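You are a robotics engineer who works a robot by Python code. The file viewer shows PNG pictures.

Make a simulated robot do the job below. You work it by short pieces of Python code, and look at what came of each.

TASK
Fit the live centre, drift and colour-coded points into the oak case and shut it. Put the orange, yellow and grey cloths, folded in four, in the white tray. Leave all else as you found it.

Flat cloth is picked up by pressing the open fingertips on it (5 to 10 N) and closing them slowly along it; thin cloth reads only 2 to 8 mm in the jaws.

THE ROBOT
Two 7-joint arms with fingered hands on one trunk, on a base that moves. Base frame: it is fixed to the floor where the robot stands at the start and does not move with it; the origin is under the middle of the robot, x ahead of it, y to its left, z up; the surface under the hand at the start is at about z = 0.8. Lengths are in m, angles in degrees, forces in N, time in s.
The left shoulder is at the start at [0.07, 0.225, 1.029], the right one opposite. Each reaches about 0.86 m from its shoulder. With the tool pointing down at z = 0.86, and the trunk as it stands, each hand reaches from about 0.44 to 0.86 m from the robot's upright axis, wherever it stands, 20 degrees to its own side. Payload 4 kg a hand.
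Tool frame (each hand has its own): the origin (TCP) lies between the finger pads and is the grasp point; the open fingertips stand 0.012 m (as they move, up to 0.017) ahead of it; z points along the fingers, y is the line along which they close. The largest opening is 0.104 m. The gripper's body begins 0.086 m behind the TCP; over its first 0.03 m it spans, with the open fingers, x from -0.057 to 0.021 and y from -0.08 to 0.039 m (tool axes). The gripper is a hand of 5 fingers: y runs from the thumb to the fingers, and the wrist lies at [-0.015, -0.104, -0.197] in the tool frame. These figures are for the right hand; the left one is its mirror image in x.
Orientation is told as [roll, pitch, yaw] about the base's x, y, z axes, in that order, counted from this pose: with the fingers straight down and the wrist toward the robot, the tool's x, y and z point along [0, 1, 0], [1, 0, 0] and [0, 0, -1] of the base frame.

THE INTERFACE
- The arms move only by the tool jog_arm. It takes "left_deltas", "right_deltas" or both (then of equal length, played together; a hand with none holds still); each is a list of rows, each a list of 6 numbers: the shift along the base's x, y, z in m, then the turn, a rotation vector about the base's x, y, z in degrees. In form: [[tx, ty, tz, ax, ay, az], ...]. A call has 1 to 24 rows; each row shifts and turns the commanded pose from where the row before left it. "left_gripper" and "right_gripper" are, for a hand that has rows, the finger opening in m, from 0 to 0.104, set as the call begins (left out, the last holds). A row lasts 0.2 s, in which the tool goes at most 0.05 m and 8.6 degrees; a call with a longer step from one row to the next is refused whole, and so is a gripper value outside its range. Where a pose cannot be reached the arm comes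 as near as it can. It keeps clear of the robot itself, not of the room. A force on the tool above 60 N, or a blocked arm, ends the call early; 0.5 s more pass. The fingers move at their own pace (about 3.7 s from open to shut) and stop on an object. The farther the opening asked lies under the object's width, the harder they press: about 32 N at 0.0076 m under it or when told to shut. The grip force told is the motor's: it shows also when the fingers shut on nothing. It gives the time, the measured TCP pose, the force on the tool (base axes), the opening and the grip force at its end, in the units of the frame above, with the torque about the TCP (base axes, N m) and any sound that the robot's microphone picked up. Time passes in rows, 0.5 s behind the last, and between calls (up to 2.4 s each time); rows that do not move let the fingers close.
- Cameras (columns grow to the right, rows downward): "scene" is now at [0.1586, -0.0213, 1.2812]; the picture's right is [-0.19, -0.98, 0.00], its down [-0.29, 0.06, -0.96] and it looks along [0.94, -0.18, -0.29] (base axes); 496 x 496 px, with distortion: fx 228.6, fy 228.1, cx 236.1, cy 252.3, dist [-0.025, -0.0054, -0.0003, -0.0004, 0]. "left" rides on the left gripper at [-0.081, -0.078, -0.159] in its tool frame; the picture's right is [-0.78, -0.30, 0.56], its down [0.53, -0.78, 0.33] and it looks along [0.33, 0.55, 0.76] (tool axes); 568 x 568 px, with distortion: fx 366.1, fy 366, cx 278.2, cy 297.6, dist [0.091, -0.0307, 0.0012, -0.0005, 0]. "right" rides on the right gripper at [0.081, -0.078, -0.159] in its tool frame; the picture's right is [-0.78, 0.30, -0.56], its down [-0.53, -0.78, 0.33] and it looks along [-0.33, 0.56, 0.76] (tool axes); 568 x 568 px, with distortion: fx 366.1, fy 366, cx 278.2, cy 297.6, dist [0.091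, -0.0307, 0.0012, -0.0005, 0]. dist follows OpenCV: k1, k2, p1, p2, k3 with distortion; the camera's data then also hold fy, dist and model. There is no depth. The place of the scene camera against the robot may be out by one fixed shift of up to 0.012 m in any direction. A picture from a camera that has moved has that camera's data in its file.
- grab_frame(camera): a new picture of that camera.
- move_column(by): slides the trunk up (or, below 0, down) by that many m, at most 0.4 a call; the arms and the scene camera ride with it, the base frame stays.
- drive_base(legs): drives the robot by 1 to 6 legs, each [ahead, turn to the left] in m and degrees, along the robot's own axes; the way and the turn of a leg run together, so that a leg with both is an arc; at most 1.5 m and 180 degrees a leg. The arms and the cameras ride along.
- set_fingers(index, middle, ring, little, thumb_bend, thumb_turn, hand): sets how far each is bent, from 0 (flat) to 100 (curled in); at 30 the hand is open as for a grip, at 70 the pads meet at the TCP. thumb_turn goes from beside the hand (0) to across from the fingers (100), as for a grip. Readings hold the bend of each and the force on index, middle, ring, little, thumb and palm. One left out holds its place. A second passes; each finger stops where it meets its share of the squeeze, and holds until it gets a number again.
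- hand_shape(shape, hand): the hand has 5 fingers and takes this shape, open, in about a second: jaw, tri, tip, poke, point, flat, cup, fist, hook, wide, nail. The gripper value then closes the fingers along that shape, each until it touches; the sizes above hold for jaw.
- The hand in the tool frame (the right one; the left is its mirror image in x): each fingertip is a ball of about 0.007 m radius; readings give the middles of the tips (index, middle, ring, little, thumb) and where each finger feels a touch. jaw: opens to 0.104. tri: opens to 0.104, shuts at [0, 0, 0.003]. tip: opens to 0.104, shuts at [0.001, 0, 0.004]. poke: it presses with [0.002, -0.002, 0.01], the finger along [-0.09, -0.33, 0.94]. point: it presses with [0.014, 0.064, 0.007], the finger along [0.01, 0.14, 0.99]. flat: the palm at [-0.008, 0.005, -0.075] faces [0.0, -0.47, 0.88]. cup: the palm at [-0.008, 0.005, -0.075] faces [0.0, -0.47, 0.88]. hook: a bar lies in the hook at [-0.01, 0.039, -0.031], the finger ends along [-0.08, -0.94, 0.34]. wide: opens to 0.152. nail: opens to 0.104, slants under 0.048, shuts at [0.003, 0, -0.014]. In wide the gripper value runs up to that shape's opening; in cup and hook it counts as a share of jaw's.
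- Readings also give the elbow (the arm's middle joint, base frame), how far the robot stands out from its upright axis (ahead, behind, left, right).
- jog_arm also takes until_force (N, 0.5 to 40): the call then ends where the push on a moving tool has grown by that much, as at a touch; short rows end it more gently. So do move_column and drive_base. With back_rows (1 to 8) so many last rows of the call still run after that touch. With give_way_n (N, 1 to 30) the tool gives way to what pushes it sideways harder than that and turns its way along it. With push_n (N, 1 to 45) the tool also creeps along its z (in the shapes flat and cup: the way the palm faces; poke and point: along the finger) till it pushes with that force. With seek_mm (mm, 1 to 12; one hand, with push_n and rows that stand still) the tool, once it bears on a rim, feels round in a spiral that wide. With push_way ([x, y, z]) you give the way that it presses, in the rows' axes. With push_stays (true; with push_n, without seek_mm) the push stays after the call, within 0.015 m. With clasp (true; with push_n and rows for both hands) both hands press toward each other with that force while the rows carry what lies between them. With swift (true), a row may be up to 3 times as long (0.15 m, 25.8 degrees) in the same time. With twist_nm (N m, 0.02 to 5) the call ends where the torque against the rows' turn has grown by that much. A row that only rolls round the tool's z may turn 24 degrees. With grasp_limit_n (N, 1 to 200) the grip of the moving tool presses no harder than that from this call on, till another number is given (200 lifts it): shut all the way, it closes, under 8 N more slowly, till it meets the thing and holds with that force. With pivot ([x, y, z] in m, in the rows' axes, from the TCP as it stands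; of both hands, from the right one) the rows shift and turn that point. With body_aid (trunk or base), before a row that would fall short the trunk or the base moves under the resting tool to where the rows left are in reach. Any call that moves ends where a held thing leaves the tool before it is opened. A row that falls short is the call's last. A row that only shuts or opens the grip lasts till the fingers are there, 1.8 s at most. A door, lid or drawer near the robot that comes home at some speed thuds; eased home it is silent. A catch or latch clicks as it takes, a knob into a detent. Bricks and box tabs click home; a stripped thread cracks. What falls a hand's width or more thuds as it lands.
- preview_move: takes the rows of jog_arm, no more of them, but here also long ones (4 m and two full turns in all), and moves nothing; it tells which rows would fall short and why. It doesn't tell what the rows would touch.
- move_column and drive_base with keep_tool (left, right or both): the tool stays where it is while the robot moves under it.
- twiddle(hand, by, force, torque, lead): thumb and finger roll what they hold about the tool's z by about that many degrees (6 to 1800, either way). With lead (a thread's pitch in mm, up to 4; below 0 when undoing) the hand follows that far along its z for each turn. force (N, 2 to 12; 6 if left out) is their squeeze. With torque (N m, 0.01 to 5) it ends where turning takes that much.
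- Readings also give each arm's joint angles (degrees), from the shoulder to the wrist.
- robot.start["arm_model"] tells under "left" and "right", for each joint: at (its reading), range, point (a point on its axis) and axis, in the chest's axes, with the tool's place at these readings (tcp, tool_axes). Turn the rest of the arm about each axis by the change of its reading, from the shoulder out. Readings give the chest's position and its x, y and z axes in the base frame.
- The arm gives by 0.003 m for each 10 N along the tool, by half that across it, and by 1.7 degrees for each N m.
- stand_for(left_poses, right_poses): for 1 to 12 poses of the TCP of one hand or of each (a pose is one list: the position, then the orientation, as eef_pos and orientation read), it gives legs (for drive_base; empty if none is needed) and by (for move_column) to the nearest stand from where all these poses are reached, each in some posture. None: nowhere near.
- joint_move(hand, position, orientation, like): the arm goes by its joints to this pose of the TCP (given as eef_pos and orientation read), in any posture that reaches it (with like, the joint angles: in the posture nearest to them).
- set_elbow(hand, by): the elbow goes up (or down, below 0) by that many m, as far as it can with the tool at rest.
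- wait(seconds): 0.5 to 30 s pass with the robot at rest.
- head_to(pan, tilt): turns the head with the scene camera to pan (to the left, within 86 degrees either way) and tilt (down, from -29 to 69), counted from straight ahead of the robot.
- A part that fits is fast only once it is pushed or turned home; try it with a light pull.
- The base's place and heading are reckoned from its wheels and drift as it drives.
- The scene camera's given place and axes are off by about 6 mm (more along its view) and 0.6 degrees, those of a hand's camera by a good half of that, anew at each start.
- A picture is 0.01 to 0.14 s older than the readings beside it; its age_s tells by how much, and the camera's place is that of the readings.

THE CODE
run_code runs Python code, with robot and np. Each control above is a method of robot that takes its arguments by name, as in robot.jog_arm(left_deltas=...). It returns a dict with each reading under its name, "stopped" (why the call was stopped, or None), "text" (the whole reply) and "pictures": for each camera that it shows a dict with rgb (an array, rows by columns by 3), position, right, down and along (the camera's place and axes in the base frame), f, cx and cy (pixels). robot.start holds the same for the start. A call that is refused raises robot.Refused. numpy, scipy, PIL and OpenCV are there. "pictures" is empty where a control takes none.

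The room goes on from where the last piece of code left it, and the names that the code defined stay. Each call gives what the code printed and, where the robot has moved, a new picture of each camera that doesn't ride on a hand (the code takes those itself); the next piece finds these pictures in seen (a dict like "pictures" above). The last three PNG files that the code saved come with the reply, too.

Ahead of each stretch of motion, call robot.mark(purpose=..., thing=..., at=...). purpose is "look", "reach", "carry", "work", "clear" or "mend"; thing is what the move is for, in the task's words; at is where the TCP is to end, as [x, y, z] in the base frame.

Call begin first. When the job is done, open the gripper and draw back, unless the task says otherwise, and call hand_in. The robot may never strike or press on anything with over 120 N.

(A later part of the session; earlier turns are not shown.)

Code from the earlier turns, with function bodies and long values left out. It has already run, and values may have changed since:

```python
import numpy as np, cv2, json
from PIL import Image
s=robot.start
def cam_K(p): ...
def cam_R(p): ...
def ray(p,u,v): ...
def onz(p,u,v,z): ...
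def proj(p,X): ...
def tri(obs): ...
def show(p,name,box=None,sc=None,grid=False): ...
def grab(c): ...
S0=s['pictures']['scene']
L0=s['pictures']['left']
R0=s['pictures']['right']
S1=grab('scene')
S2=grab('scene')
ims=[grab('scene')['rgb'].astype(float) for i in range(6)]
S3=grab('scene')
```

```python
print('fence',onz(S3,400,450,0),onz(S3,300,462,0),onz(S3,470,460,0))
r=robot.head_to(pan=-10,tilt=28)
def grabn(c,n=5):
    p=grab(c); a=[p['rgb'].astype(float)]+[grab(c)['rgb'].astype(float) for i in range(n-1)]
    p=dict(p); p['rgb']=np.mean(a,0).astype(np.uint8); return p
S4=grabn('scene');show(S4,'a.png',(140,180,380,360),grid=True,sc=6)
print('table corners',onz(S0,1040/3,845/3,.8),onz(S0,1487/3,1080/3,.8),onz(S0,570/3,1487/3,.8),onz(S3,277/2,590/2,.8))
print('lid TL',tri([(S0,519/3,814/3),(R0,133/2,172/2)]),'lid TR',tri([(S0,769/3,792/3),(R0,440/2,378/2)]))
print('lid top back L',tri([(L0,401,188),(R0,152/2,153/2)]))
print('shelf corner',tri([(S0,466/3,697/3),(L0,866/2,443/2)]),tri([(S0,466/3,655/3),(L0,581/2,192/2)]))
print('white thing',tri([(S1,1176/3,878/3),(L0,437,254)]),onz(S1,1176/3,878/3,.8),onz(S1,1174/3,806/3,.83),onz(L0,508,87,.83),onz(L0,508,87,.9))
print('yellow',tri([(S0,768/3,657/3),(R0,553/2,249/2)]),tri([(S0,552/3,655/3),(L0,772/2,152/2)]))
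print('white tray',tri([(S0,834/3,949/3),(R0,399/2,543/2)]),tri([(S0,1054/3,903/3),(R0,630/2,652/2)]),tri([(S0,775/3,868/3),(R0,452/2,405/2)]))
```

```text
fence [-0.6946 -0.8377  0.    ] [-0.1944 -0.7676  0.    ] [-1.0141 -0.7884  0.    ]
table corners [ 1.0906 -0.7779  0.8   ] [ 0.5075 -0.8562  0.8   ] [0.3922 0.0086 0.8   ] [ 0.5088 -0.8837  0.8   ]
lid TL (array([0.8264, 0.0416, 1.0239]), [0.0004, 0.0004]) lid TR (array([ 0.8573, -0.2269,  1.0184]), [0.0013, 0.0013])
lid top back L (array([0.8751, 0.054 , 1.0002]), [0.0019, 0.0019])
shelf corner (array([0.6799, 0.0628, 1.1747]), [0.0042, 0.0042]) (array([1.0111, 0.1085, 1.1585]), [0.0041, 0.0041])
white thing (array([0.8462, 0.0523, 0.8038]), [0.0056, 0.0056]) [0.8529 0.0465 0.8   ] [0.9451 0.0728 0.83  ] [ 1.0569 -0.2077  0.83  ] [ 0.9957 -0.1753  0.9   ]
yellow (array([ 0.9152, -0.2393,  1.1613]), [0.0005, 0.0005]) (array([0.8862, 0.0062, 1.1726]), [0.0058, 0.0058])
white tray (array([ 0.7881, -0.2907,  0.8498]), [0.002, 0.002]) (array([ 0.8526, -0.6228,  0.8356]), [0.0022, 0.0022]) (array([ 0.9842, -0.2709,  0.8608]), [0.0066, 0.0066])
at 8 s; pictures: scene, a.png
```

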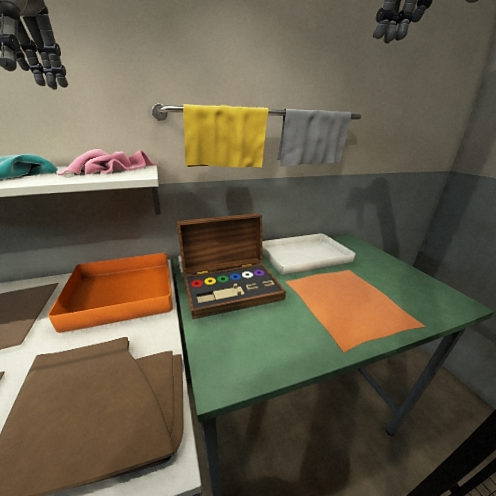

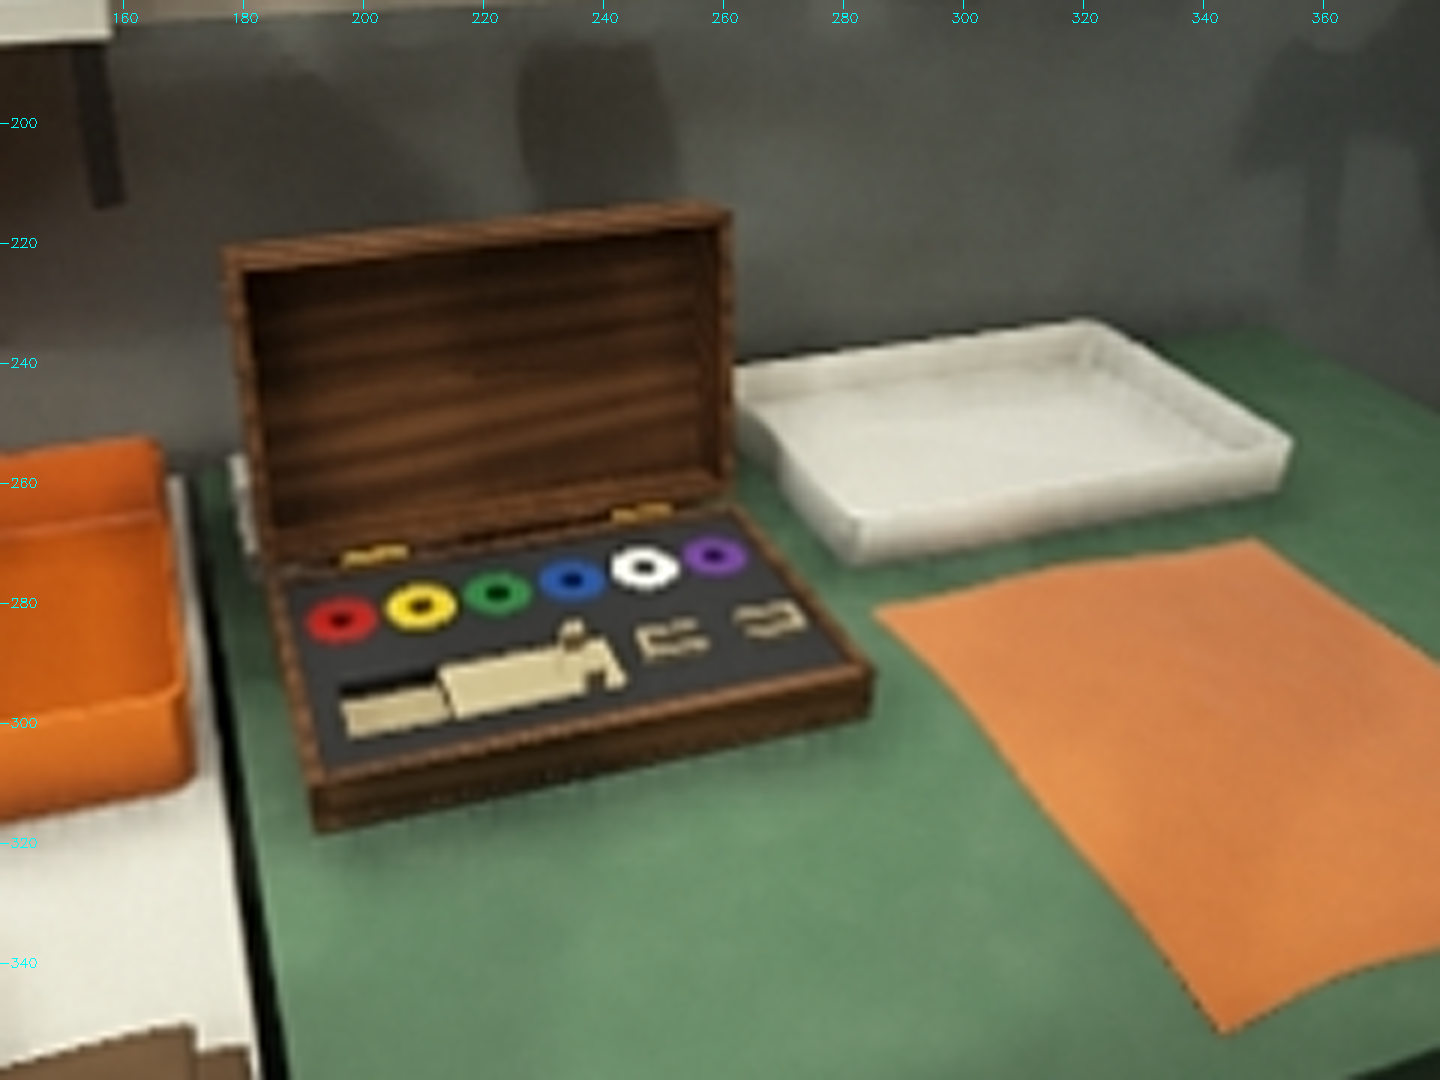

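```python
from scipy.spatial.transform import Rotation as Rot
TH=np.radians(7.5)
RT=Rot.from_euler('z',TH).as_matrix()
def T(X): return np.array(X)@RT      # base->table
def B(X): return np.array(X)@RT.T    # table->base
print('fence foot',T(onz(R0,205/2,1073/2,0)),T(onz(S4,445,490,0)))
for uv in [(145,30),(170,30),(175,200)]:
    o,d=ray(S3,*uv);o=T(o);d=T(d);print('post',o+d*(-0.735-o[1])/d[1])
print('table',[T(onz(S4,*uv,.8)) for uv in [(197,415),(492,310),(347,234),(172,257)]])
print('leg',T(onz(S4,388,433,0)))
print('case',[T(onz(S4,*uv,.8)) for uv in [(191.5,318),(284.5,299)]])
print('orange',[T(onz(S4,*uv,.8)) for uv in [(285,281),(348.5,269.5),(425,326),(343.5,351.5)]])
for n,X in dict(lidTL=[0.8264,0.0416,1.0239],lidTR=[0.8573,-0.2269,1.0184],lb=[0.8751,0.054,1.0002],shelf=[0.6799,0.0628,1.1747],sh2=[1.0111,0.1085,1.1585],w=[0.8529,0.0465,0.8],y1=[0.9152,-0.2393,1.1613],y2=[0.8862,0.0062,1.1726],rail=[0.9384,-0.254,1.3272],t1=[0.7881,-0.2907,0.8498],t2=[0.8526,-0.6228,0.8356],red=[0.7536,0.0021,0.8401],pur=[0.7852,-0.2092,0.8368]).items(): print(n,T(X))
print('handle',T(tri([(L0,449,135),(R0,283/2,232/2)])[0]),T(tri([(L0,492,96),(R0,364/2,280/2)])[0]))
R_DOWN=np.array([[0,1,0],[1,0,0],[0,0,-1.]]).T
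def ori2R(o): return Rot.from_euler('xyz',o,degrees=True).as_matrix()@R_DOWN
def R2ori(R): return Rot.from_matrix(R@R_DOWN.T).as_euler('xyz',degrees=True)
AM=s['arm_model']
def fk(h,q,chest=np.zeros(3),Rc=np.eye(3)):
    m=AM[h];R=np.eye(3);t=np.zeros(3);pts=[];axs=[]
    for i in range(7):
        p=R@np.array(m['point'][i])+t;a=R@np.array(m['axis'][i]);a/=np.linalg.norm(a)
        pts.append(p);axs.append(a)
        Ri=Rot.from_rotvec(a*np.radians(q[i]-m['at'][i])).as_matrix()
        R=Ri@R;t=Ri@(t-p)+p
    tcp=R@np.array(m['tcp'])+t;Rt=R@np.array(m['tool_axes']).T
    return Rc@tcp+chest,Rc@Rt,np.array(pts)@Rc.T+chest,np.array(axs)@Rc.T
for h in('left','right'):
    P=np.array(AM[h]['point']);print(h,np.linalg.norm(P[3]-P[1]),np.linalg.norm(P[5]-P[3]),np.linalg.norm(np.array(AM[h]['tcp'])-P[5]))
print(robot.stand_for(left_poses=[[0.92,-0.05,0.82,0,0,0]])['text'])
print(robot.stand_for(right_poses=[[0.92,-0.05,0.82,0,0,20]])['text'])
```

```text
fence foot [ 0.1849 -0.6081  0.    ] [ 0.1749 -0.9432 -0.    ]
post [ 0.2025 -0.735   1.5642]
post [ 0.1491 -0.735   1.5645]
post [ 0.1674 -0.735   1.2008]
table [array([ 0.3884, -0.0384,  0.8   ]), array([ 0.3914, -0.9226,  0.8   ]), array([ 0.9971, -0.9003,  0.8   ]), array([ 1.0187, -0.0355,  0.8   ])]
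leg [ 0.4312 -0.8911  0.    ]
case [array([ 0.6424, -0.0641,  0.8   ]), array([ 0.6374, -0.3506,  0.8   ])]
orange [array([ 0.7235, -0.3986,  0.8   ]), array([ 0.7169, -0.6644,  0.8   ]), array([ 0.4159, -0.6603,  0.8   ]), array([ 0.4207, -0.3921,  0.8   ])]
lidTL [ 0.8248 -0.0666  1.0239]
lidTR [ 0.8203 -0.3369  1.0184]
lb [ 0.8747 -0.0607  1.0002]
shelf [ 0.6823 -0.0265  1.1747]
sh2 [ 1.0166 -0.0244  1.1585]
w [ 0.8517 -0.0652  0.8   ]
y1 [ 0.8761 -0.3567  1.1613]
y2 [ 0.8794 -0.1095  1.1726]
rail [ 0.8972 -0.3743  1.3272]
t1 [ 0.7434 -0.3911  0.8498]
t2 [ 0.764  -0.7288  0.8356]
red [ 0.7474 -0.0963  0.8401]
pur [ 0.7512 -0.3099  0.8368]
handle [ 0.9042 -0.1641  0.982 ] [ 0.9119 -0.2411  0.9784]
left 0.3305952510245724 0.3106887349100382 0.22374313397286621
right 0.3305627928246009 0.31064471667807264 0.22372083050087224
legs: [[0.0, -45.0], [0.4243, 0.0], [0.0, 45.0]]
by: 0.0
legs: [[0.0, -45.0], [0.4243, 0.0], [0.0, 75.0]]
by: 0.0
at 8 s; pictures: scene
```

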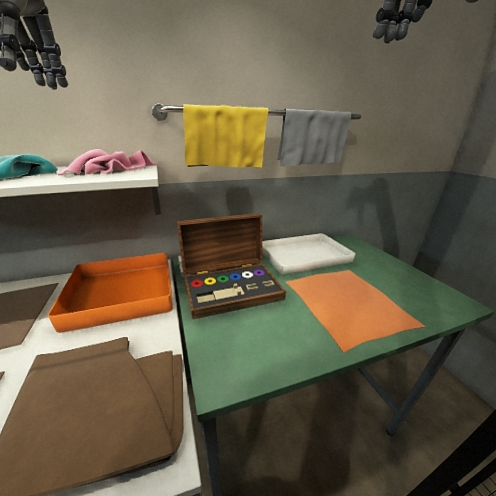

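```python
robot.mark(purpose='look',thing='floor in front of the table',at=[0.5552,0.181,1.3354])
r=robot.head_to(pan=-10,tilt=69)
S5=grabn('scene');show(S5,'a.png',sc=2,grid=40)
print({k:v for k,v in S5.items() if k!='rgb'})
```

```text
{'position': array([ 0.1117, -0.011 ,  1.1975]), 'right': array([-0.1752, -0.9845,  0.    ]), 'down': array([-0.9171,  0.1632, -0.3636]), 'along': array([ 0.358 , -0.0637, -0.9315]), 'f': 228.6, 'cx': 236.1, 'cy': 252.3, 'fy': 228.1, 'dist': array([-0.025 , -0.0054, -0.0003, -0.0004,  0.    ]), 'model': 'radial', 'age_s': 0.044}
at 9 s; pictures: scene, a.png
```

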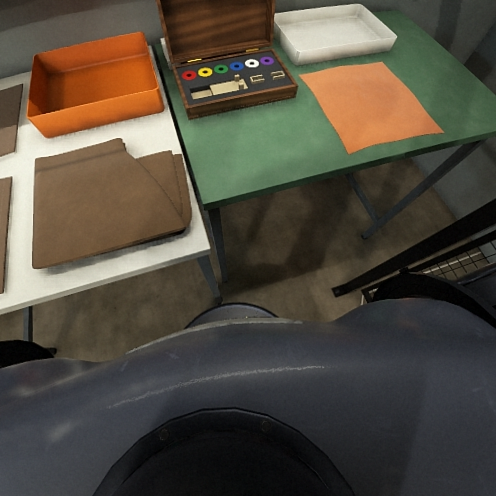

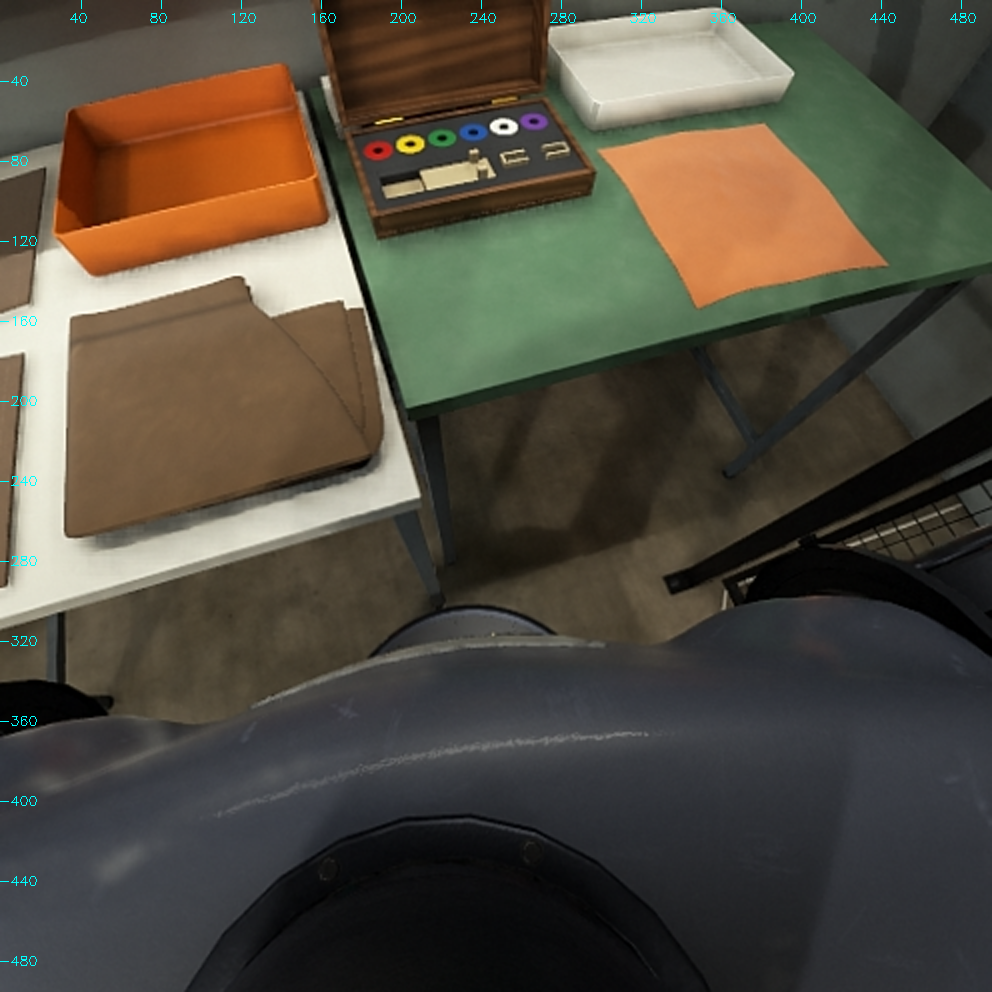

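```python
print('white leg',T(onz(S5,218,301,0)),'green leg',T(onz(S5,223,281,0)),'white corner',T(onz(S5,210,249,.8)),T(onz(S5,0,306,.8)))
print('post foot',T(onz(S5,336,292,0)),T(onz(S5,350,287,0)),T(onz(S5,364,292,0.1)))
for z in(0.1,.2,.3,.4):
    print(z,[np.round(np.linalg.norm(onz(S5,*uv,z)[:2]),3) for uv in [(187,327),(205,310),(233,302),(260,307),(277,316)]])
for uv in [(496,195),(496,215),(440,232)]:
    o,d=ray(S5,*uv);o=T(o);d=T(d)
    print([o+d*(y-o[1])/d[1] for y in(-.62,-.66)])
print(T(tri([(S5,496,205),(S4,470,455)])[0]))
print('chest',onz(S5,240,322,1.1),onz(S5,240,322,1.05))
show(R0,'b.png',(60,460,300,568),grid=True)
show(S4,'c.png',(350,330,496,496),grid=True)
```

```text
white leg [0.3237 0.0052 0.    ] green leg [ 0.4183 -0.0497  0.    ] white corner [ 0.2784 -0.0277  0.8   ] [0.2858 0.3567 0.8   ]
post foot [ 0.1792 -0.6029  0.    ] [ 0.1804 -0.6871  0.    ] [ 0.1309 -0.6861  0.1   ]
0.1 [np.float64(0.29), np.float64(0.293), np.float64(0.287), np.float64(0.282), np.float64(0.286)]
0.2 [np.float64(0.27), np.float64(0.275), np.float64(0.271), np.float64(0.266), np.float64(0.268)]
0.3 [np.float64(0.251), np.float64(0.258), np.float64(0.255), np.float64(0.249), np.float64(0.249)]
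0.4 [np.float64(0.232), np.float64(0.24), np.float64(0.239), np.float64(0.233), np.float64(0.231)]
[array([ 0.2075, -0.62  ,  0.823 ]), array([ 0.2141, -0.66  ,  0.7978])]
[array([ 0.1723, -0.62  ,  0.7994]), array([ 0.1765, -0.66  ,  0.7727])]
[array([ 0.1982, -0.62  ,  0.6679]), array([ 0.2041, -0.66  ,  0.6323])]
[ 0.1489 -0.2162  1.0694]
chest [ 0.1186 -0.0139  1.1   ] [ 0.1222 -0.0153  1.05  ]
at 9 s; pictures: b.png, c.png
```

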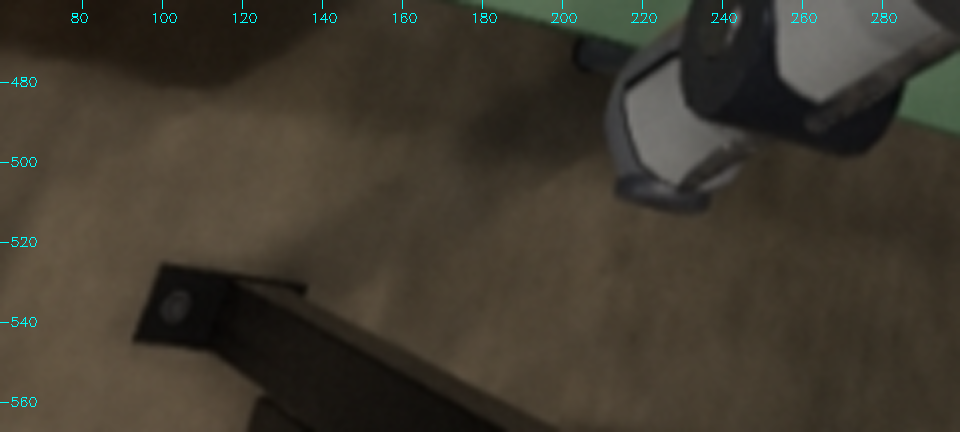

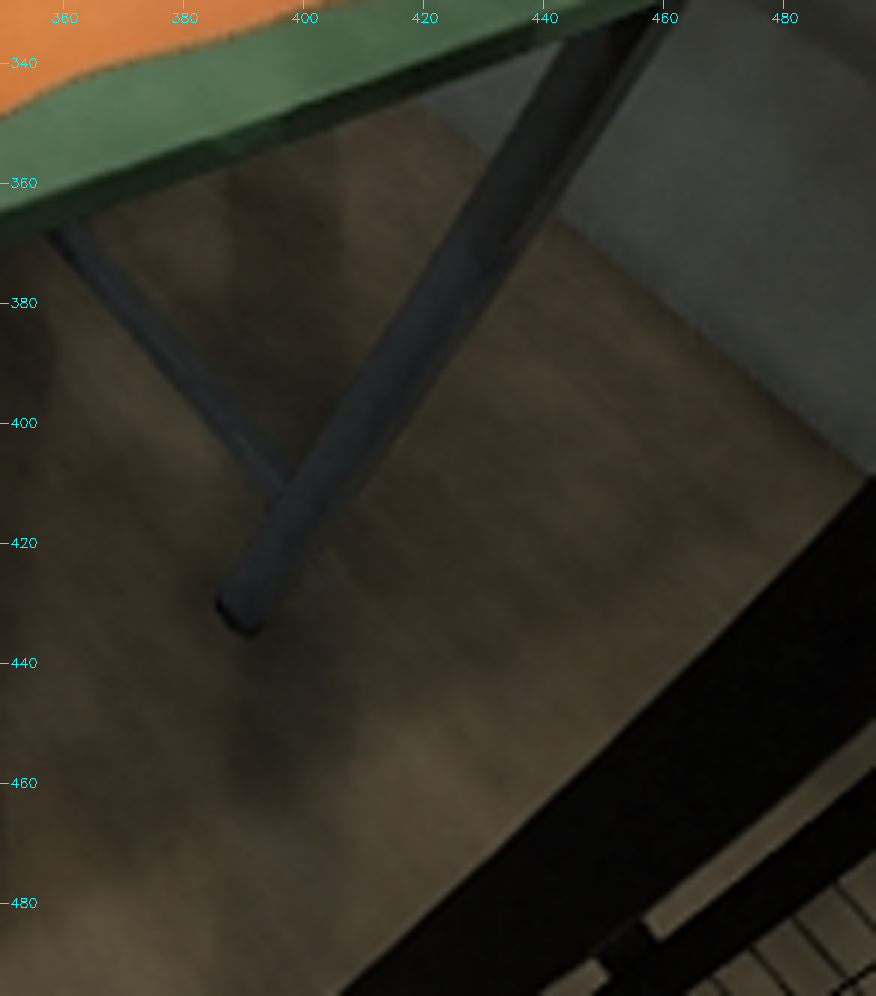

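```python
from scipy.optimize import least_squares
def rodr(a,t):
    K=np.array([[0,-a[2],a[1]],[a[2],0,-a[0]],[-a[1],a[0],0]]);return np.eye(3)+np.sin(t)*K+(1-np.cos(t))*K@K
_M={h:dict(p=np.array(AM[h]['point']),a=np.array(AM[h]['axis'])/np.linalg.norm(AM[h]['axis'],axis=1)[:,None],at=np.array(AM[h]['at']),tcp=np.array(AM[h]['tcp']),R=np.array(AM[h]['tool_axes']).T,rg=np.array(AM[h]['range'])) for h in AM}
def fk(h,q,chest=np.zeros(3),Rc=np.eye(3)):
    m=_M[h];R=np.eye(3);t=np.zeros(3);pts=[];axs=[]
    for i in range(7):
        p=R@m['p'][i]+t;a=R@m['a'][i];pts.append(p);axs.append(a)
        Ri=rodr(a,np.radians(q[i]-m['at'][i]));R=Ri@R;t=Ri@(t-p)+p
    return Rc@(R@m['tcp']+t)+chest,Rc@R@m['R'],np.array(pts)@Rc.T+chest,np.array(axs)@Rc.T
def ik(h,pos,R,q0,chest,Rc,elbow=None,we=0.02,wq=1e-5):
    rg=_M[h]['rg'];q0=np.clip(np.array(q0,float),rg[:,0]+.5,rg[:,1]-.5)
    def f(q):
        p,Rr,P,_=fk(h,q,chest,Rc)
        e=[p-pos,0.2*Rot.from_matrix(Rr@R.T).as_rotvec(),wq*(q-q0)]
        if elbow is not None:e.append(we*(P[3]-elbow))
        return np.concatenate(e)
    o=least_squares(f,q0,bounds=(rg[:,0],rg[:,1]),x_scale=30,max_nfev=60)
    p,Rr,P,_=fk(h,o.x,chest,Rc)
    return o.x,np.linalg.norm(f(o.x)[:6]),P
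def Rz(a): return Rot.from_euler('z',a,degrees=True).as_matrix()
rng=np.random.default_rng(0)
def sols(h,pos,ori,chest,hd,elbow=None,n=14):
    out=[]
    for i in range(n):
        q0=rng.uniform(_M[h]['rg'][:,0],_M[h]['rg'][:,1])
        q,e,P=ik(h,np.array(pos),ori2R(ori),q0,np.array(chest),Rz(hd),elbow=elbow,wq=1e-6)
        if e<.004 and all(np.abs(q-o[0]).max()>15 for o in out): out.append((q,P))
    return out
for pos,ori,el in [([0.45,-0.10,1.2],[0,0,15],[0.3,-0.2,0.9]),([0.50,-0.12,0.85],[0,0,10],[0.2,-0.25,0.9])]:
    for q,P in sols('right',pos,ori,[0,0,1.23],0,np.array(el)): print(pos,np.round(q),P[3])
for pos,ori,el in [([0.5,0.10,0.85],[0,0,0],[0.2,0.4,0.9])]:
    for q,P in sols('left',pos,ori,[0,0,1.23],0,np.array(el)): print('L',pos,np.round(q),P[3])
print(robot.preview_move(right_deltas=[[0.02,0.17,-0.2,0,0,15]]))
```

```text
[0.45, -0.1, 1.2] [ -66.  136.   97.  123.  -96.   85. -114.] [ 0.2976 -0.4406  1.3344]
[0.45, -0.1, 1.2] [  81.   31.  -44.  123. -112.  115. -121.] [ 0.3595 -0.3812  1.1992]
[0.45, -0.1, 1.2] [  81.   31.  -44.  123.   68. -115.   59.] [ 0.3595 -0.3811  1.1993]
[0.45, -0.1, 1.2] [-66. 136.  97. 123.  84. -85.  66.] [ 0.2976 -0.4406  1.3344]
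[0.5, -0.12, 0.85] [ 10.   8. -20. 114.   4. -84.  13.] [ 0.1448 -0.2661  0.9108]
[0.5, -0.12, 0.85] [ 26.  32. -46. 114.  17. -78.  43.] [ 0.2085 -0.388   0.9782]
[0.5, -0.12, 0.85] [  24.   30.  -43.  114. -164.   79. -140.] [ 0.2007 -0.3782  0.968 ]
L [0.5, 0.1, 0.85] [ 24.  24. -45. 112.   7. -86.  49.] [0.2087 0.3457 0.9555]
L [0.5, 0.1, 0.85] [  39.   33.  -64.  112. -164.   83. -114.] [0.2566 0.391  1.0136]
{'stopped': None, 'text': 'every row is in reach\nright fingertips at the last pose, as now bent (base frame): [[0.5, -0.078, 1.18], [0.505, -0.094, 1.179], [0.51, -0.111, 1.183], [0.512, -0.126, 1.202], [0.388, -0.114, 1.181]]', 'every row is in reach': '', 'right fingertips at the last pose, as now bent (base frame)': [[0.5, -0.078, 1.18], [0.505, -0.094, 1.179], [0.51, -0.111, 1.183], [0.512, -0.126, 1.202], [0.388, -0.114, 1.181]], 'pictures': {}}
at 9 s; pictures: scene
```

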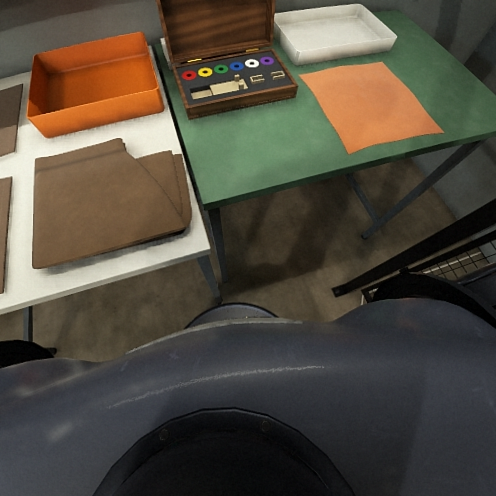

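```python
def path(legs,x=0,y=0,h=-7.6,n=20):
    out=[]
    for a,t in legs:
        for i in range(n):
            hm=np.radians(h+t/n/2);x+=a/n*np.cos(hm);y+=a/n*np.sin(hm);h+=t/n;out.append((x,y,h))
    return np.array(out)
def armpts(h,q,chest,Rc):
    p,R,P,_=fk(h,q,chest,Rc);pts=[]
    for a,b,r in[(P[1],P[3],.07),(P[3],P[5],.055)]:
        for t in np.linspace(0,1,7):pts.append((*(a+(b-a)*t),r))
    sx=1 if h=='right' else -1
    for v,r in[((-.015,-.06,-.13),.05),((-.02,0,-.08),.045),((.081,-.078,-.159),.03),((0,.06,0),.012),((-.043,.06,-.02),.012),((0,-.06,0),.012)]:
        pts.append((*(p+R@(np.array(v)*[sx,1,1])),r))
    return np.array(pts)
qR,e,P=ik('right',np.array([0.42,-0.07,1.0]),ori2R([0,0,20]),[10,8,-20,114,4,-84,13],np.array([0,0,1.33]),np.eye(3),elbow=np.array([0.1,-0.2,1.0]));print(qR,e,P[3])
AP=np.vstack([armpts('right',qR,np.array([0,0,1.33]),np.eye(3)),armpts('left',AM['left']['at'],np.array([0,0,1.33]),np.eye(3))])
def clr(legs):
    pa=path(legs);c={}
    c['wleg']=(np.hypot(pa[:,0]-.335,pa[:,1]-.005)-.29).min();c['gleg']=(np.hypot(pa[:,0]-.425,pa[:,1]+.06)-.29).min()
    c['foot']=(np.hypot(pa[:,0]-.18,pa[:,1]+.605)-.295).min()
    mr=ml=9
    for x,y,h in pa:
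        W=AP[:,:3]@Rz(h).T+[x,y,0]
        d=np.hypot(np.maximum(W[:,0]-.205,0),W[:,1]+.64)-AP[:,3];d=np.where((W[:,1]<-.64),np.maximum(W[:,0]-.205,0)-AP[:,3],d)
        mr=min(mr,d[:20].min());ml=min(ml,d[20:].min())
    c['R']=mr;c['L']=ml
    return {k:round(v,3) for k,v in c.items()},pa[-1]
for legs in [[[0,-75],[.335,47],[0,35]],[[-.15,0],[0,-58],[.45,45],[0,20]],[[-.2,-50],[.5,45],[0,12]],[[-.22,-55],[.55,45],[0,17]],[[-.3,-45],[.6,40],[0,12]],[[-.25,-55],[.6,50],[0,12]],[[0,60],[-.35,0],[0,-52],[.38,0]],[[-.4,50],[-.15,0],[0,-42],[.64,0]]]:
    print(legs,*clr(legs))
```

```text
[  2.0038  -2.8211 -21.2112 129.841   -2.3152 -95.711   -0.3282] 6.873872098115387e-07 [ 0.0999 -0.2015  1.0018]
[[0, -75], [0.335, 47], [0, 35]] {'wleg': np.float64(0.034), 'gleg': np.float64(0.049), 'foot': np.float64(0.031), 'R': np.float64(0.011), 'L': np.float64(0.064)} [ 0.1673 -0.2795 -0.6   ]
[[-0.15, 0], [0, -58], [0.45, 45], [0, 20]] {'wleg': np.float64(0.038), 'gleg': np.float64(0.046), 'foot': np.float64(0.03), 'R': np.float64(0.055), 'L': np.float64(0.175)} [ 0.1715 -0.2798 -0.6   ]
[[-0.2, -50], [0.5, 45], [0, 12]] {'wleg': np.float64(-0.084), 'gleg': np.float64(-0.068), 'foot': np.float64(0.138), 'R': np.float64(0.165), 'L': np.float64(0.33)} [ 0.2355 -0.1758 -0.6   ]
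[[-0.22, -55], [0.55, 45], [0, 17]] {'wleg': np.float64(-0.041), 'gleg': np.float64(-0.041), 'foot': np.float64(0.091), 'R': np.float64(0.113), 'L': np.float64(0.294)} [ 0.2368 -0.2235 -0.6   ]
[[-0.3, -45], [0.6, 40], [0, 12]] {'wleg': np.float64(-0.092), 'gleg': np.float64(-0.077), 'foot': np.float64(0.144), 'R': np.float64(0.172), 'L': np.float64(0.401)} [ 0.2424 -0.1701 -0.6   ]
[[-0.25, -55], [0.6, 50], [0, 12]] {'wleg': np.float64(-0.057), 'gleg': np.float64(-0.065), 'foot': np.float64(0.103), 'R': np.float64(0.129), 'L': np.float64(0.307)} [ 0.2637 -0.2163 -0.6   ]
[[0, 60], [-0.35, 0], [0, -52], [0.38, 0]] {'wleg': np.float64(0.037), 'gleg': np.float64(0.046), 'foot': np.float64(0.036), 'R': np.float64(0.068), 'L': np.float64(0.44)} [ 0.1664 -0.2746  0.4   ]
[[-0.4, 50], [-0.15, 0], [0, -42], [0.64, 0]] {'wleg': np.float64(-0.01), 'gleg': np.float64(0.016), 'foot': np.float64(0.098), 'R': np.float64(0.128), 'L': np.float64(0.496)} [ 0.1595 -0.2125  0.4   ]
at 9 s; pictures: none, as the robot has not moved
```

```python
ST={}
def upd(r):
    global ST
    if 'left_eef_pos' in r or 'right_eef_pos' in r: ST.update({k:v for k,v in r.items() if k not in('pictures',)})
    return r
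def rep(h=None):
    for hh in ([h] if h else['left','right']):
        print(hh,'pos',ST[hh+'_eef_pos'],'ori',ST[hh+'_orientation'],'F',ST[hh+'_force'],'open',ST[hh+'_opening'],'gf',ST[hh+'_finger_force'],'q',ST[hh+'_joint angles'],'el',ST[hh+'_elbow'])
    print('t',ST['time'],'stopped',ST['stopped'],'base',ST.get('robot x, y, heading'),'chest',ST.get('chest position'),'out',ST.get('stands out'))
robot.mark(purpose='reach',thing='live centre, drift and points',at=[0.42,-0.07,1.0])
r=upd(robot.move_column(by=0.3));rep()
try:
    r=upd(robot.joint_move(hand='right',position=[0.42,-0.07,1.0],orientation=[0,0,20],like=[float(x) for x in qR]));rep();print(r['text'])
except robot.Refused as e: print(e)
```

```text
left pos [0.5558, 0.181, 1.6348] ori [0.0, 0.3, 0.1] F [-0.6, -1.0, 0.3] open 0.1037 gf 0.1 q [149.0, 8.3, -119.5, 25.9, 122.5, -99.2, 14.4] el [0.248, 0.256, 1.606]
right pos [0.426, -0.2691, 1.6814] ori [0.0, 0.0, -0.1] F [-1.8, -0.2, 0.1] open 0.1037 gf 0.1 q [164.3, 25.4, -114.4, 44.6, -61.7, 109.0, -163.2] el [0.161, -0.35, 1.621]
t 13.7 stopped None base [-0.0025, -0.0033, -0.1] chest [0.0006, -0.0003, 1.3288] out [0.63, 0.27, 0.33, 0.42]
left pos [0.5552, 0.1812, 1.6353] ori [0.0, 0.3, 0.0] F [-0.6, -1.4, -0.3] open 0.1037 gf 0.1 q [149.0, 8.2, -119.5, 25.6, 122.5, -99.3, 14.3] el [0.248, 0.255, 1.606]
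right pos [0.42, -0.0701, 0.9997] ori [0.2, 0.0, 19.9] F [0.1, 0.6, -0.5] open 0.1037 gf 0.0 q [15.4, 20.6, -38.1, 130.0, 11.6, -93.5, 28.2] el [0.168, -0.33, 1.031]
t 19.7 stopped None base [-0.0025, -0.0033, -0.1] chest [0.0003, 0.0, 1.3288] out [0.63, 0.27, 0.33, 0.4]
time: 19.7
left_eef_pos: [0.5552, 0.1812, 1.6353]
left_orientation: [0.0, 0.3, 0.0]
left_force: [-0.6, -1.4, -0.3]
left_ft_torque: [0.11, 0.15, 0.11]
left_opening: 0.1037
left_finger_force: 0.1
left_shape: jaw
left_bend: [30.0, 30.0, 30.0, 30.0, 30.0, 97.0]
left_finger forces: [0.0, 0.0, 0.0, 0.1, 0.1, 0.1]
left_fingertips: [[-0.0058, 0.058, 0.003], [0.0111, 0.059, 0.0035], [0.0278, 0.0605, 0.0004], [0.0429, 0.0575, -0.0185], [0.0002, -0.0593, 0.0024]]
left_joint angles: [149.0, 8.2, -119.5, 25.6, 122.5, -99.3, 14.3]
left_elbow: [0.248, 0.255, 1.606]
right_eef_pos: [0.42, -0.0701, 0.9997]
right_orientation: [0.2, 0.0, 19.9]
right_force: [0.1, 0.6, -0.5]
right_ft_torque: [0.03, -0.08, -0.08]
right_opening: 0.1037
right_finger_force: 0.0
right_shape: jaw
right_bend: [30.0, 30.0, 30.0, 30.0, 30.0, 97.0]
right_finger forces: [0.0, 0.0, 0.0, 0.0, 0.0, 0.0]
right_fingertips: [[0.0063, 0.0581, 0.0026], [-0.0107, 0.0589, 0.004], [-0.0279, 0.0583, -0.0006], [-0.0434, 0.0572, -0.0189], [-0.0009, -0.0592, 0.0026]]
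right_joint angles: [15.4, 20.6, -38.1, 130.0, 11.6, -93.5, 28.2]
right_elbow: [0.168, -0.33, 1.031]
trunk travel left (down, up): [-0.824, 0.116]
robot x, y, heading: [-0.0025, -0.0033, -0.1]
stands out: [0.63, 0.27, 0.33, 0.4]
chest position: [0.0003, 0.0, 1.3288]
chest axes: [[1.0, 0.0, -0.0002], [0.0, 1.0, 0.0], [0.0002, 0.0, 1.0]]
head pan, tilt: [-10.1, 68.7]
at 20 s; pictures: scene
```

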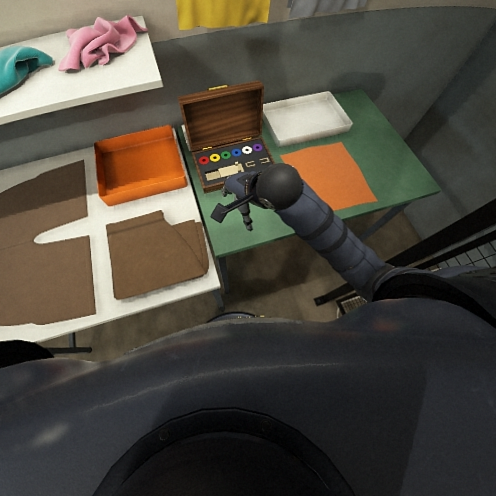

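```python
S6=grabn('scene')
r=upd(robot.set_elbow(hand='right',by=-0.03));rep('right')
AP=np.vstack([armpts('right',ST['right_joint angles'],np.array([0,0,1.33]),np.eye(3)),armpts('left',AM['left']['at'],np.array([0,0,1.33]),np.eye(3))])
print(clr([[-.15,0],[0,-58],[.45,45],[0,20]]))
print('post',T(tri([(S6,319,302),(S5,338,291)])[0]),T(onz(S6,319,302,0)),'legs',T(onz(S6,222,308,0)),T(onz(S6,225,294,0)),'corner',T(onz(S6,220,286,.8)))
show(S6,'a.png',(180,240,400,340),grid=True)
```

```text
right pos [0.42, -0.0701, 0.9998] ori [0.1, 0.0, 20.0] F [-1.0, 1.8, 0.3] open 0.1037 gf 0.0 q [6.8, 7.6, -27.6, 130.1, 3.8, -95.8, 12.0] el [0.127, -0.26, 1.005]
t 20.8 stopped None base [-0.0025, -0.0033, -0.1] chest [0.0003, -0.0001, 1.3287] out [0.63, 0.27, 0.33, 0.33]
({'wleg': np.float64(0.038), 'gleg': np.float64(0.046), 'foot': np.float64(0.03), 'R': np.float64(0.003), 'L': np.float64(0.175)}, array([ 0.1715, -0.2798, -0.6   ]))
post [ 0.1732 -0.5886  0.0564] [ 0.1712 -0.6114  0.    ] legs [0.3264 0.0008 0.    ] [ 0.4074 -0.0435  0.    ] corner [ 0.2768 -0.0262  0.8   ]
at 21 s; pictures: scene, a.png
```

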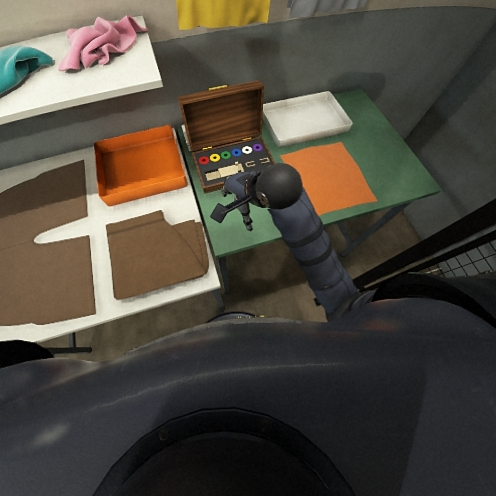

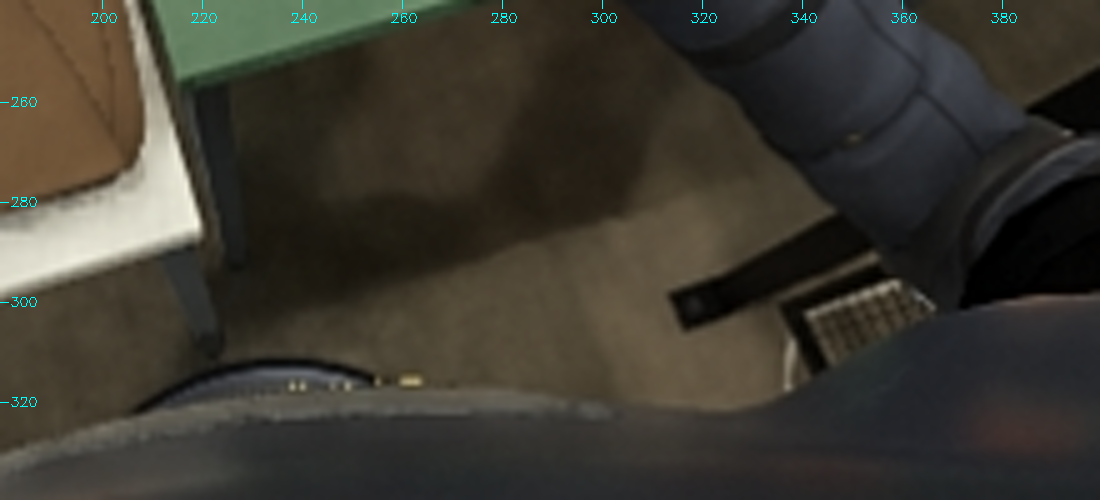

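```python
print([T(onz(R0,*uv,0.005)) for uv in[(100,526),(93,544),(117,530),(113,546),(136,531)]])
for b in(.15,.2,.25):
    x0,y0=-b*np.cos(np.radians(7.6)),b*np.sin(np.radians(7.6))
    dx,dy=.17-x0,.275+y0;th=2*np.arctan2(dy,dx);Rr=dx/np.sin(th)
    legs=[[-b,0],[0,-np.degrees(th)+7.6],[Rr*th,np.degrees(th)]]
    print(np.round(legs,3).tolist(),*clr(legs))
```

```text
[array([ 0.2112, -0.5867,  0.005 ]), array([ 0.163, -0.587,  0.005]), array([ 0.2079, -0.6445,  0.005 ]), array([ 0.1651, -0.6505,  0.005 ]), array([ 0.2136, -0.7078,  0.005 ])]
[[-0.15, 0.0], [0.0, -77.949], [0.477, 85.549]] {'wleg': np.float64(0.035), 'gleg': np.float64(0.044), 'foot': np.float64(0.035), 'R': np.float64(0.022), 'L': np.float64(0.042)} [ 0.1701 -0.2751 -0.    ]
[[-0.2, 0.0], [0.0, -71.009], [0.515, 78.609]] {'wleg': np.float64(0.035), 'gleg': np.float64(0.044), 'foot': np.float64(0.035), 'R': np.float64(0.023), 'L': np.float64(0.084)} [ 0.1701 -0.2751 -0.    ]
[[-0.25, 0.0], [0.0, -65.206], [0.556, 72.806]] {'wleg': np.float64(0.035), 'gleg': np.float64(0.044), 'foot': np.float64(0.035), 'R': np.float64(0.024), 'L': np.float64(0.125)} [ 0.1701 -0.2751 -0.    ]
at 21 s; pictures: none, as the robot has not moved
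```

```python
robot.mark(purpose='reach',thing='live centre, drift and points',at=[0.63,-0.27,1.0])
r=upd(robot.drive_base(legs=[[-0.2,0],[0,-71],[0.515*.65,78.6*.65]]));rep()
print(path([[-0.2,0],[0,-71],[0.515*.65,78.6*.65]])[-1],T([*ST['robot x, y, heading'][:2],0]))
S7=grabn('scene');show(S7,'a.png',sc=2,grid=40)
```

```text
left pos [0.6098, -0.2583, 1.6356] ori [0.0, 0.2, -19.7] F [-0.7, -0.2, -0.1] open 0.1037 gf 0.0 q [148.9, 8.2, -119.2, 25.6, 122.2, -99.4, 14.3] el [0.346, -0.085, 1.606]
right pos [0.3983, -0.449, 0.9999] ori [0.1, -0.1, 0.2] F [-1.8, 1.7, 0.2] open 0.1037 gf 0.1 q [6.9, 7.7, -27.7, 130.0, 3.8, -95.7, 12.1] el [0.058, -0.529, 1.005]
t 28.5 stopped None base [0.0266, -0.2393, -19.6] chest [0.0264, -0.2414, 1.3287] out [0.63, 0.27, 0.33, 0.33]
[ -0.0036  -0.2323 -27.51  ] [-0.0049 -0.2407  0.    ]
at 28 s; pictures: scene, a.png
```

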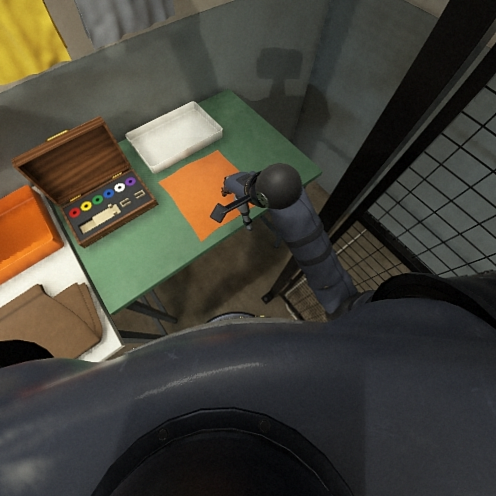

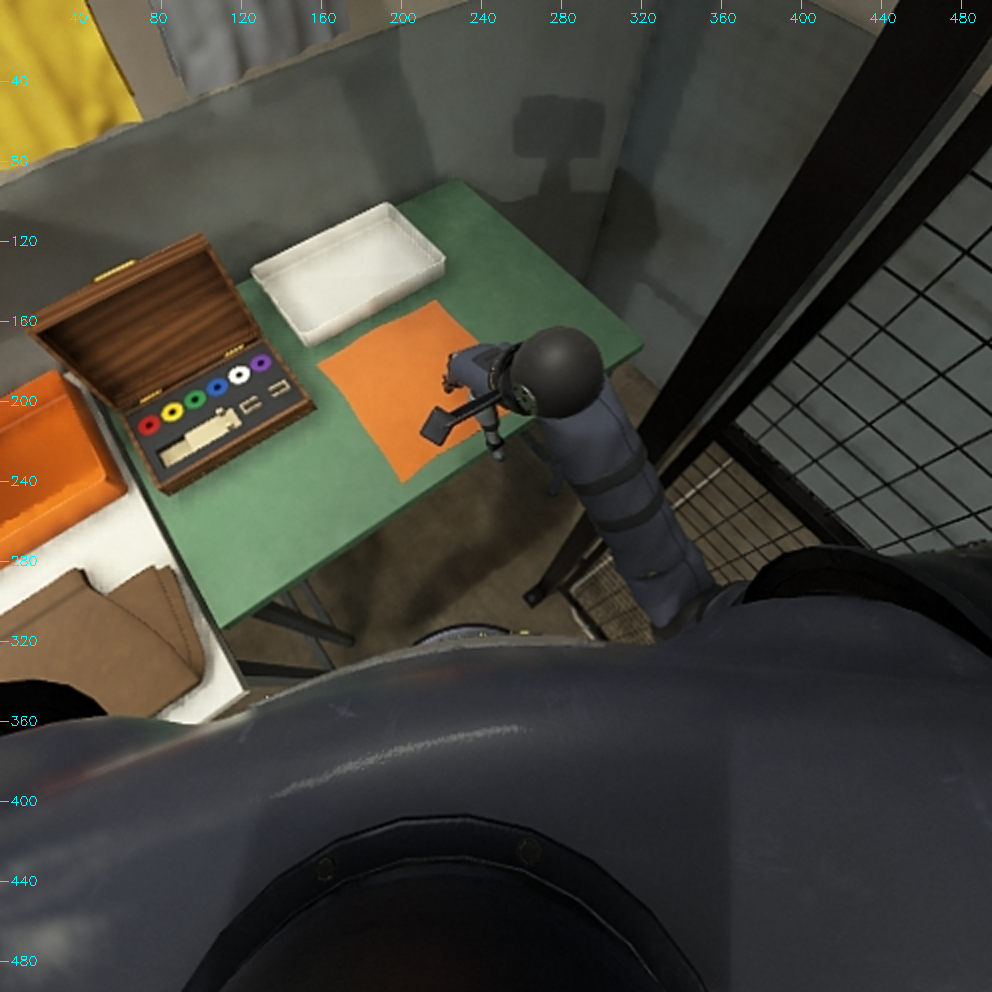

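```python
print('plate',T(onz(S7,261.5,298,0)),T(onz(S7,266,303.5,0)),'post',T(onz(S7,272,296,0)))
print('corners',T(onz(S7,111,313,.8)),T(onz(S7,124,345,.8)),T(onz(S7,322,173,.8)),T(onz(S7,227,89,.8)))
print('gleg',T(onz(S7,175,320,0)))
# post inner edge: silhouette planes from two views
def edgeplane(p,a,b):
    o,d1=ray(p,*a);_,d2=ray(p,*b);n=np.cross(d1,d2);return T(o),T(n/np.linalg.norm(n))
for p,a,b in[(S7,(446,0),(320,216)),(S7,(496,18),(330,240)),(S5,(496,197),(345,285))]:
    o,n=edgeplane(p,a,b)
    print(o,n,[round(o[1]-(n[0]*(x-o[0])+n[2]*(1.0-o[2]))/n[1],3) for x in(.165,.21)],[round(o[0]-(n[1]*(y-o[1])+n[2]*(1.0-o[2]))/n[0],3) for y in(-.65,-.70)])
Lm=grabn('left');show(Lm,'a.png')
```

```text
plate [ 0.1979 -0.5951  0.    ] [ 0.1527 -0.5956  0.    ] post [ 0.1662 -0.6582  0.    ]
corners [ 0.377  -0.0522  0.8   ] [ 0.273  -0.0416  0.8   ] [ 0.3654 -0.9273  0.8   ] [ 0.9786 -0.9293  0.8   ]
gleg [ 0.4219 -0.0713  0.    ]
[ 0.0887 -0.3035  1.4974] [ 0.9455  0.3246 -0.0252] [np.float64(-0.564), np.float64(-0.695)] [np.float64(0.194), np.float64(0.212)]
[ 0.0887 -0.3035  1.4974] [ 0.9792  0.1985 -0.0412] [np.float64(-0.783), np.float64(-1.005)] [np.float64(0.138), np.float64(0.148)]
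[ 0.1093 -0.0255  1.1975] [ 0.9858  0.1672 -0.0161] [np.float64(-0.373), np.float64(-0.638)] [np.float64(0.212), np.float64(0.221)]
at 28 s; pictures: a.png
```

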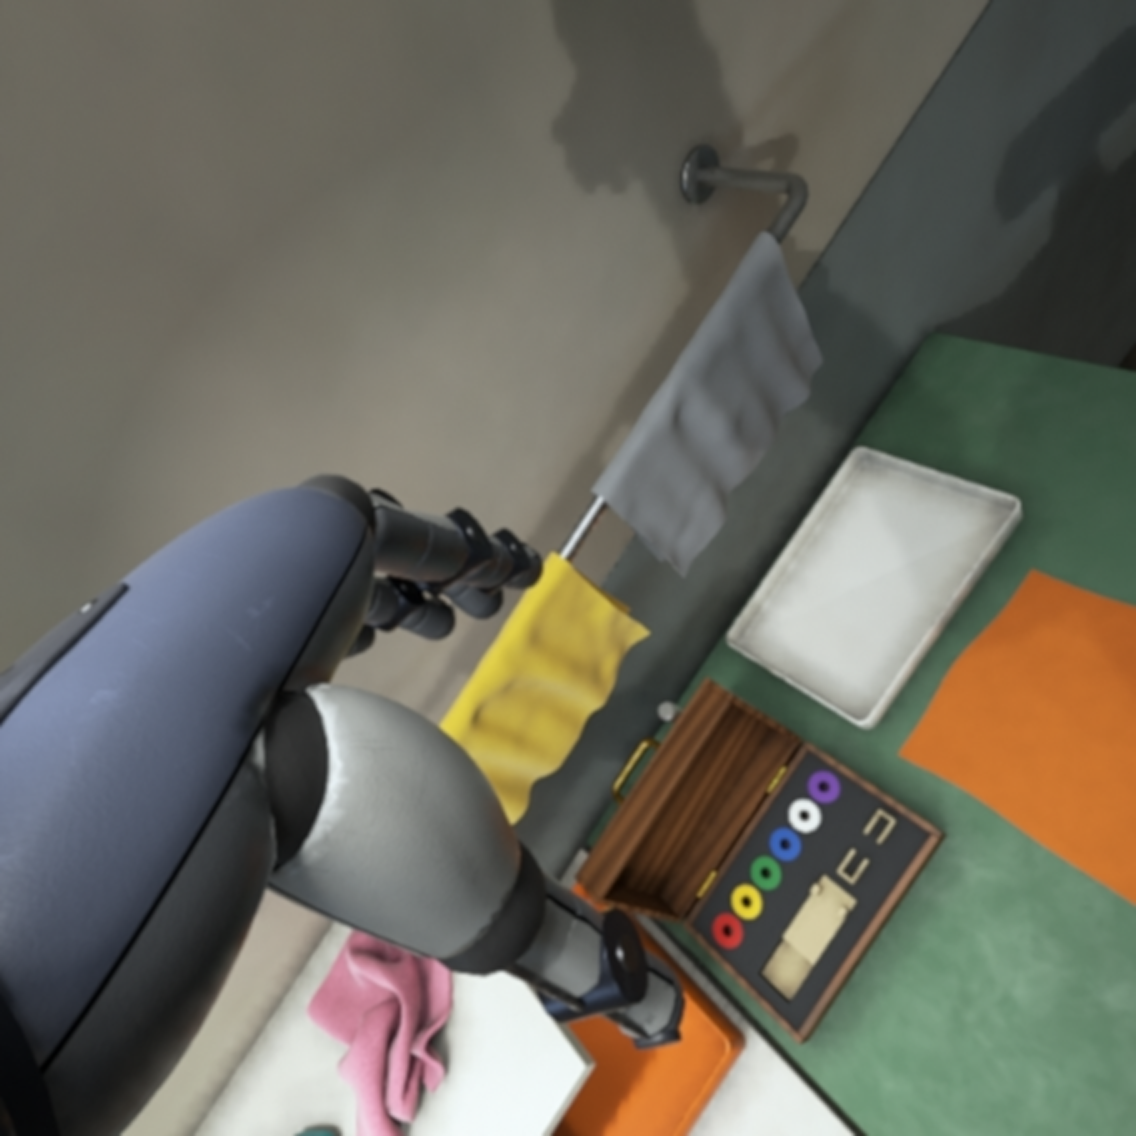

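```python
r=upd(robot.drive_base(legs=[[0.178,27.1]]));rep()
print(T([*ST['robot x, y, heading'][:2],0]))
S8=grabn('scene')
r=upd(robot.head_to(pan=0,tilt=48))
S9=grabn('scene');show(S9,'a.png',sc=2,grid=40)
L1=grabn('left');show(L1,'b.png',grid=40);R1=grabn('right');show(R1,'c.png',grid=40)
```

```text
left pos [0.7236, 0.0001, 1.6357] ori [0.0, 0.2, 8.3] F [0.1, 0.4, 0.1] open 0.1037 gf 0.1 q [148.9, 8.2, -119.1, 25.6, 122.1, -99.4, 14.4] el [0.41, 0.029, 1.606]
right pos [0.6269, -0.2673, 0.9997] ori [0.1, -0.1, 28.3] F [0.3, 0.2, -0.6] open 0.1037 gf 0.1 q [6.9, 7.7, -27.7, 129.9, 3.8, -95.6, 12.1] el [0.364, -0.498, 1.005]
t 30.9 stopped None base [0.2005, -0.2618, 8.4] chest [0.2009, -0.2594, 1.3287] out [0.63, 0.27, 0.33, 0.33]
[ 0.1646 -0.2857  0.    ]
at 32 s; pictures: scene, a.png, b.png, c.png
```

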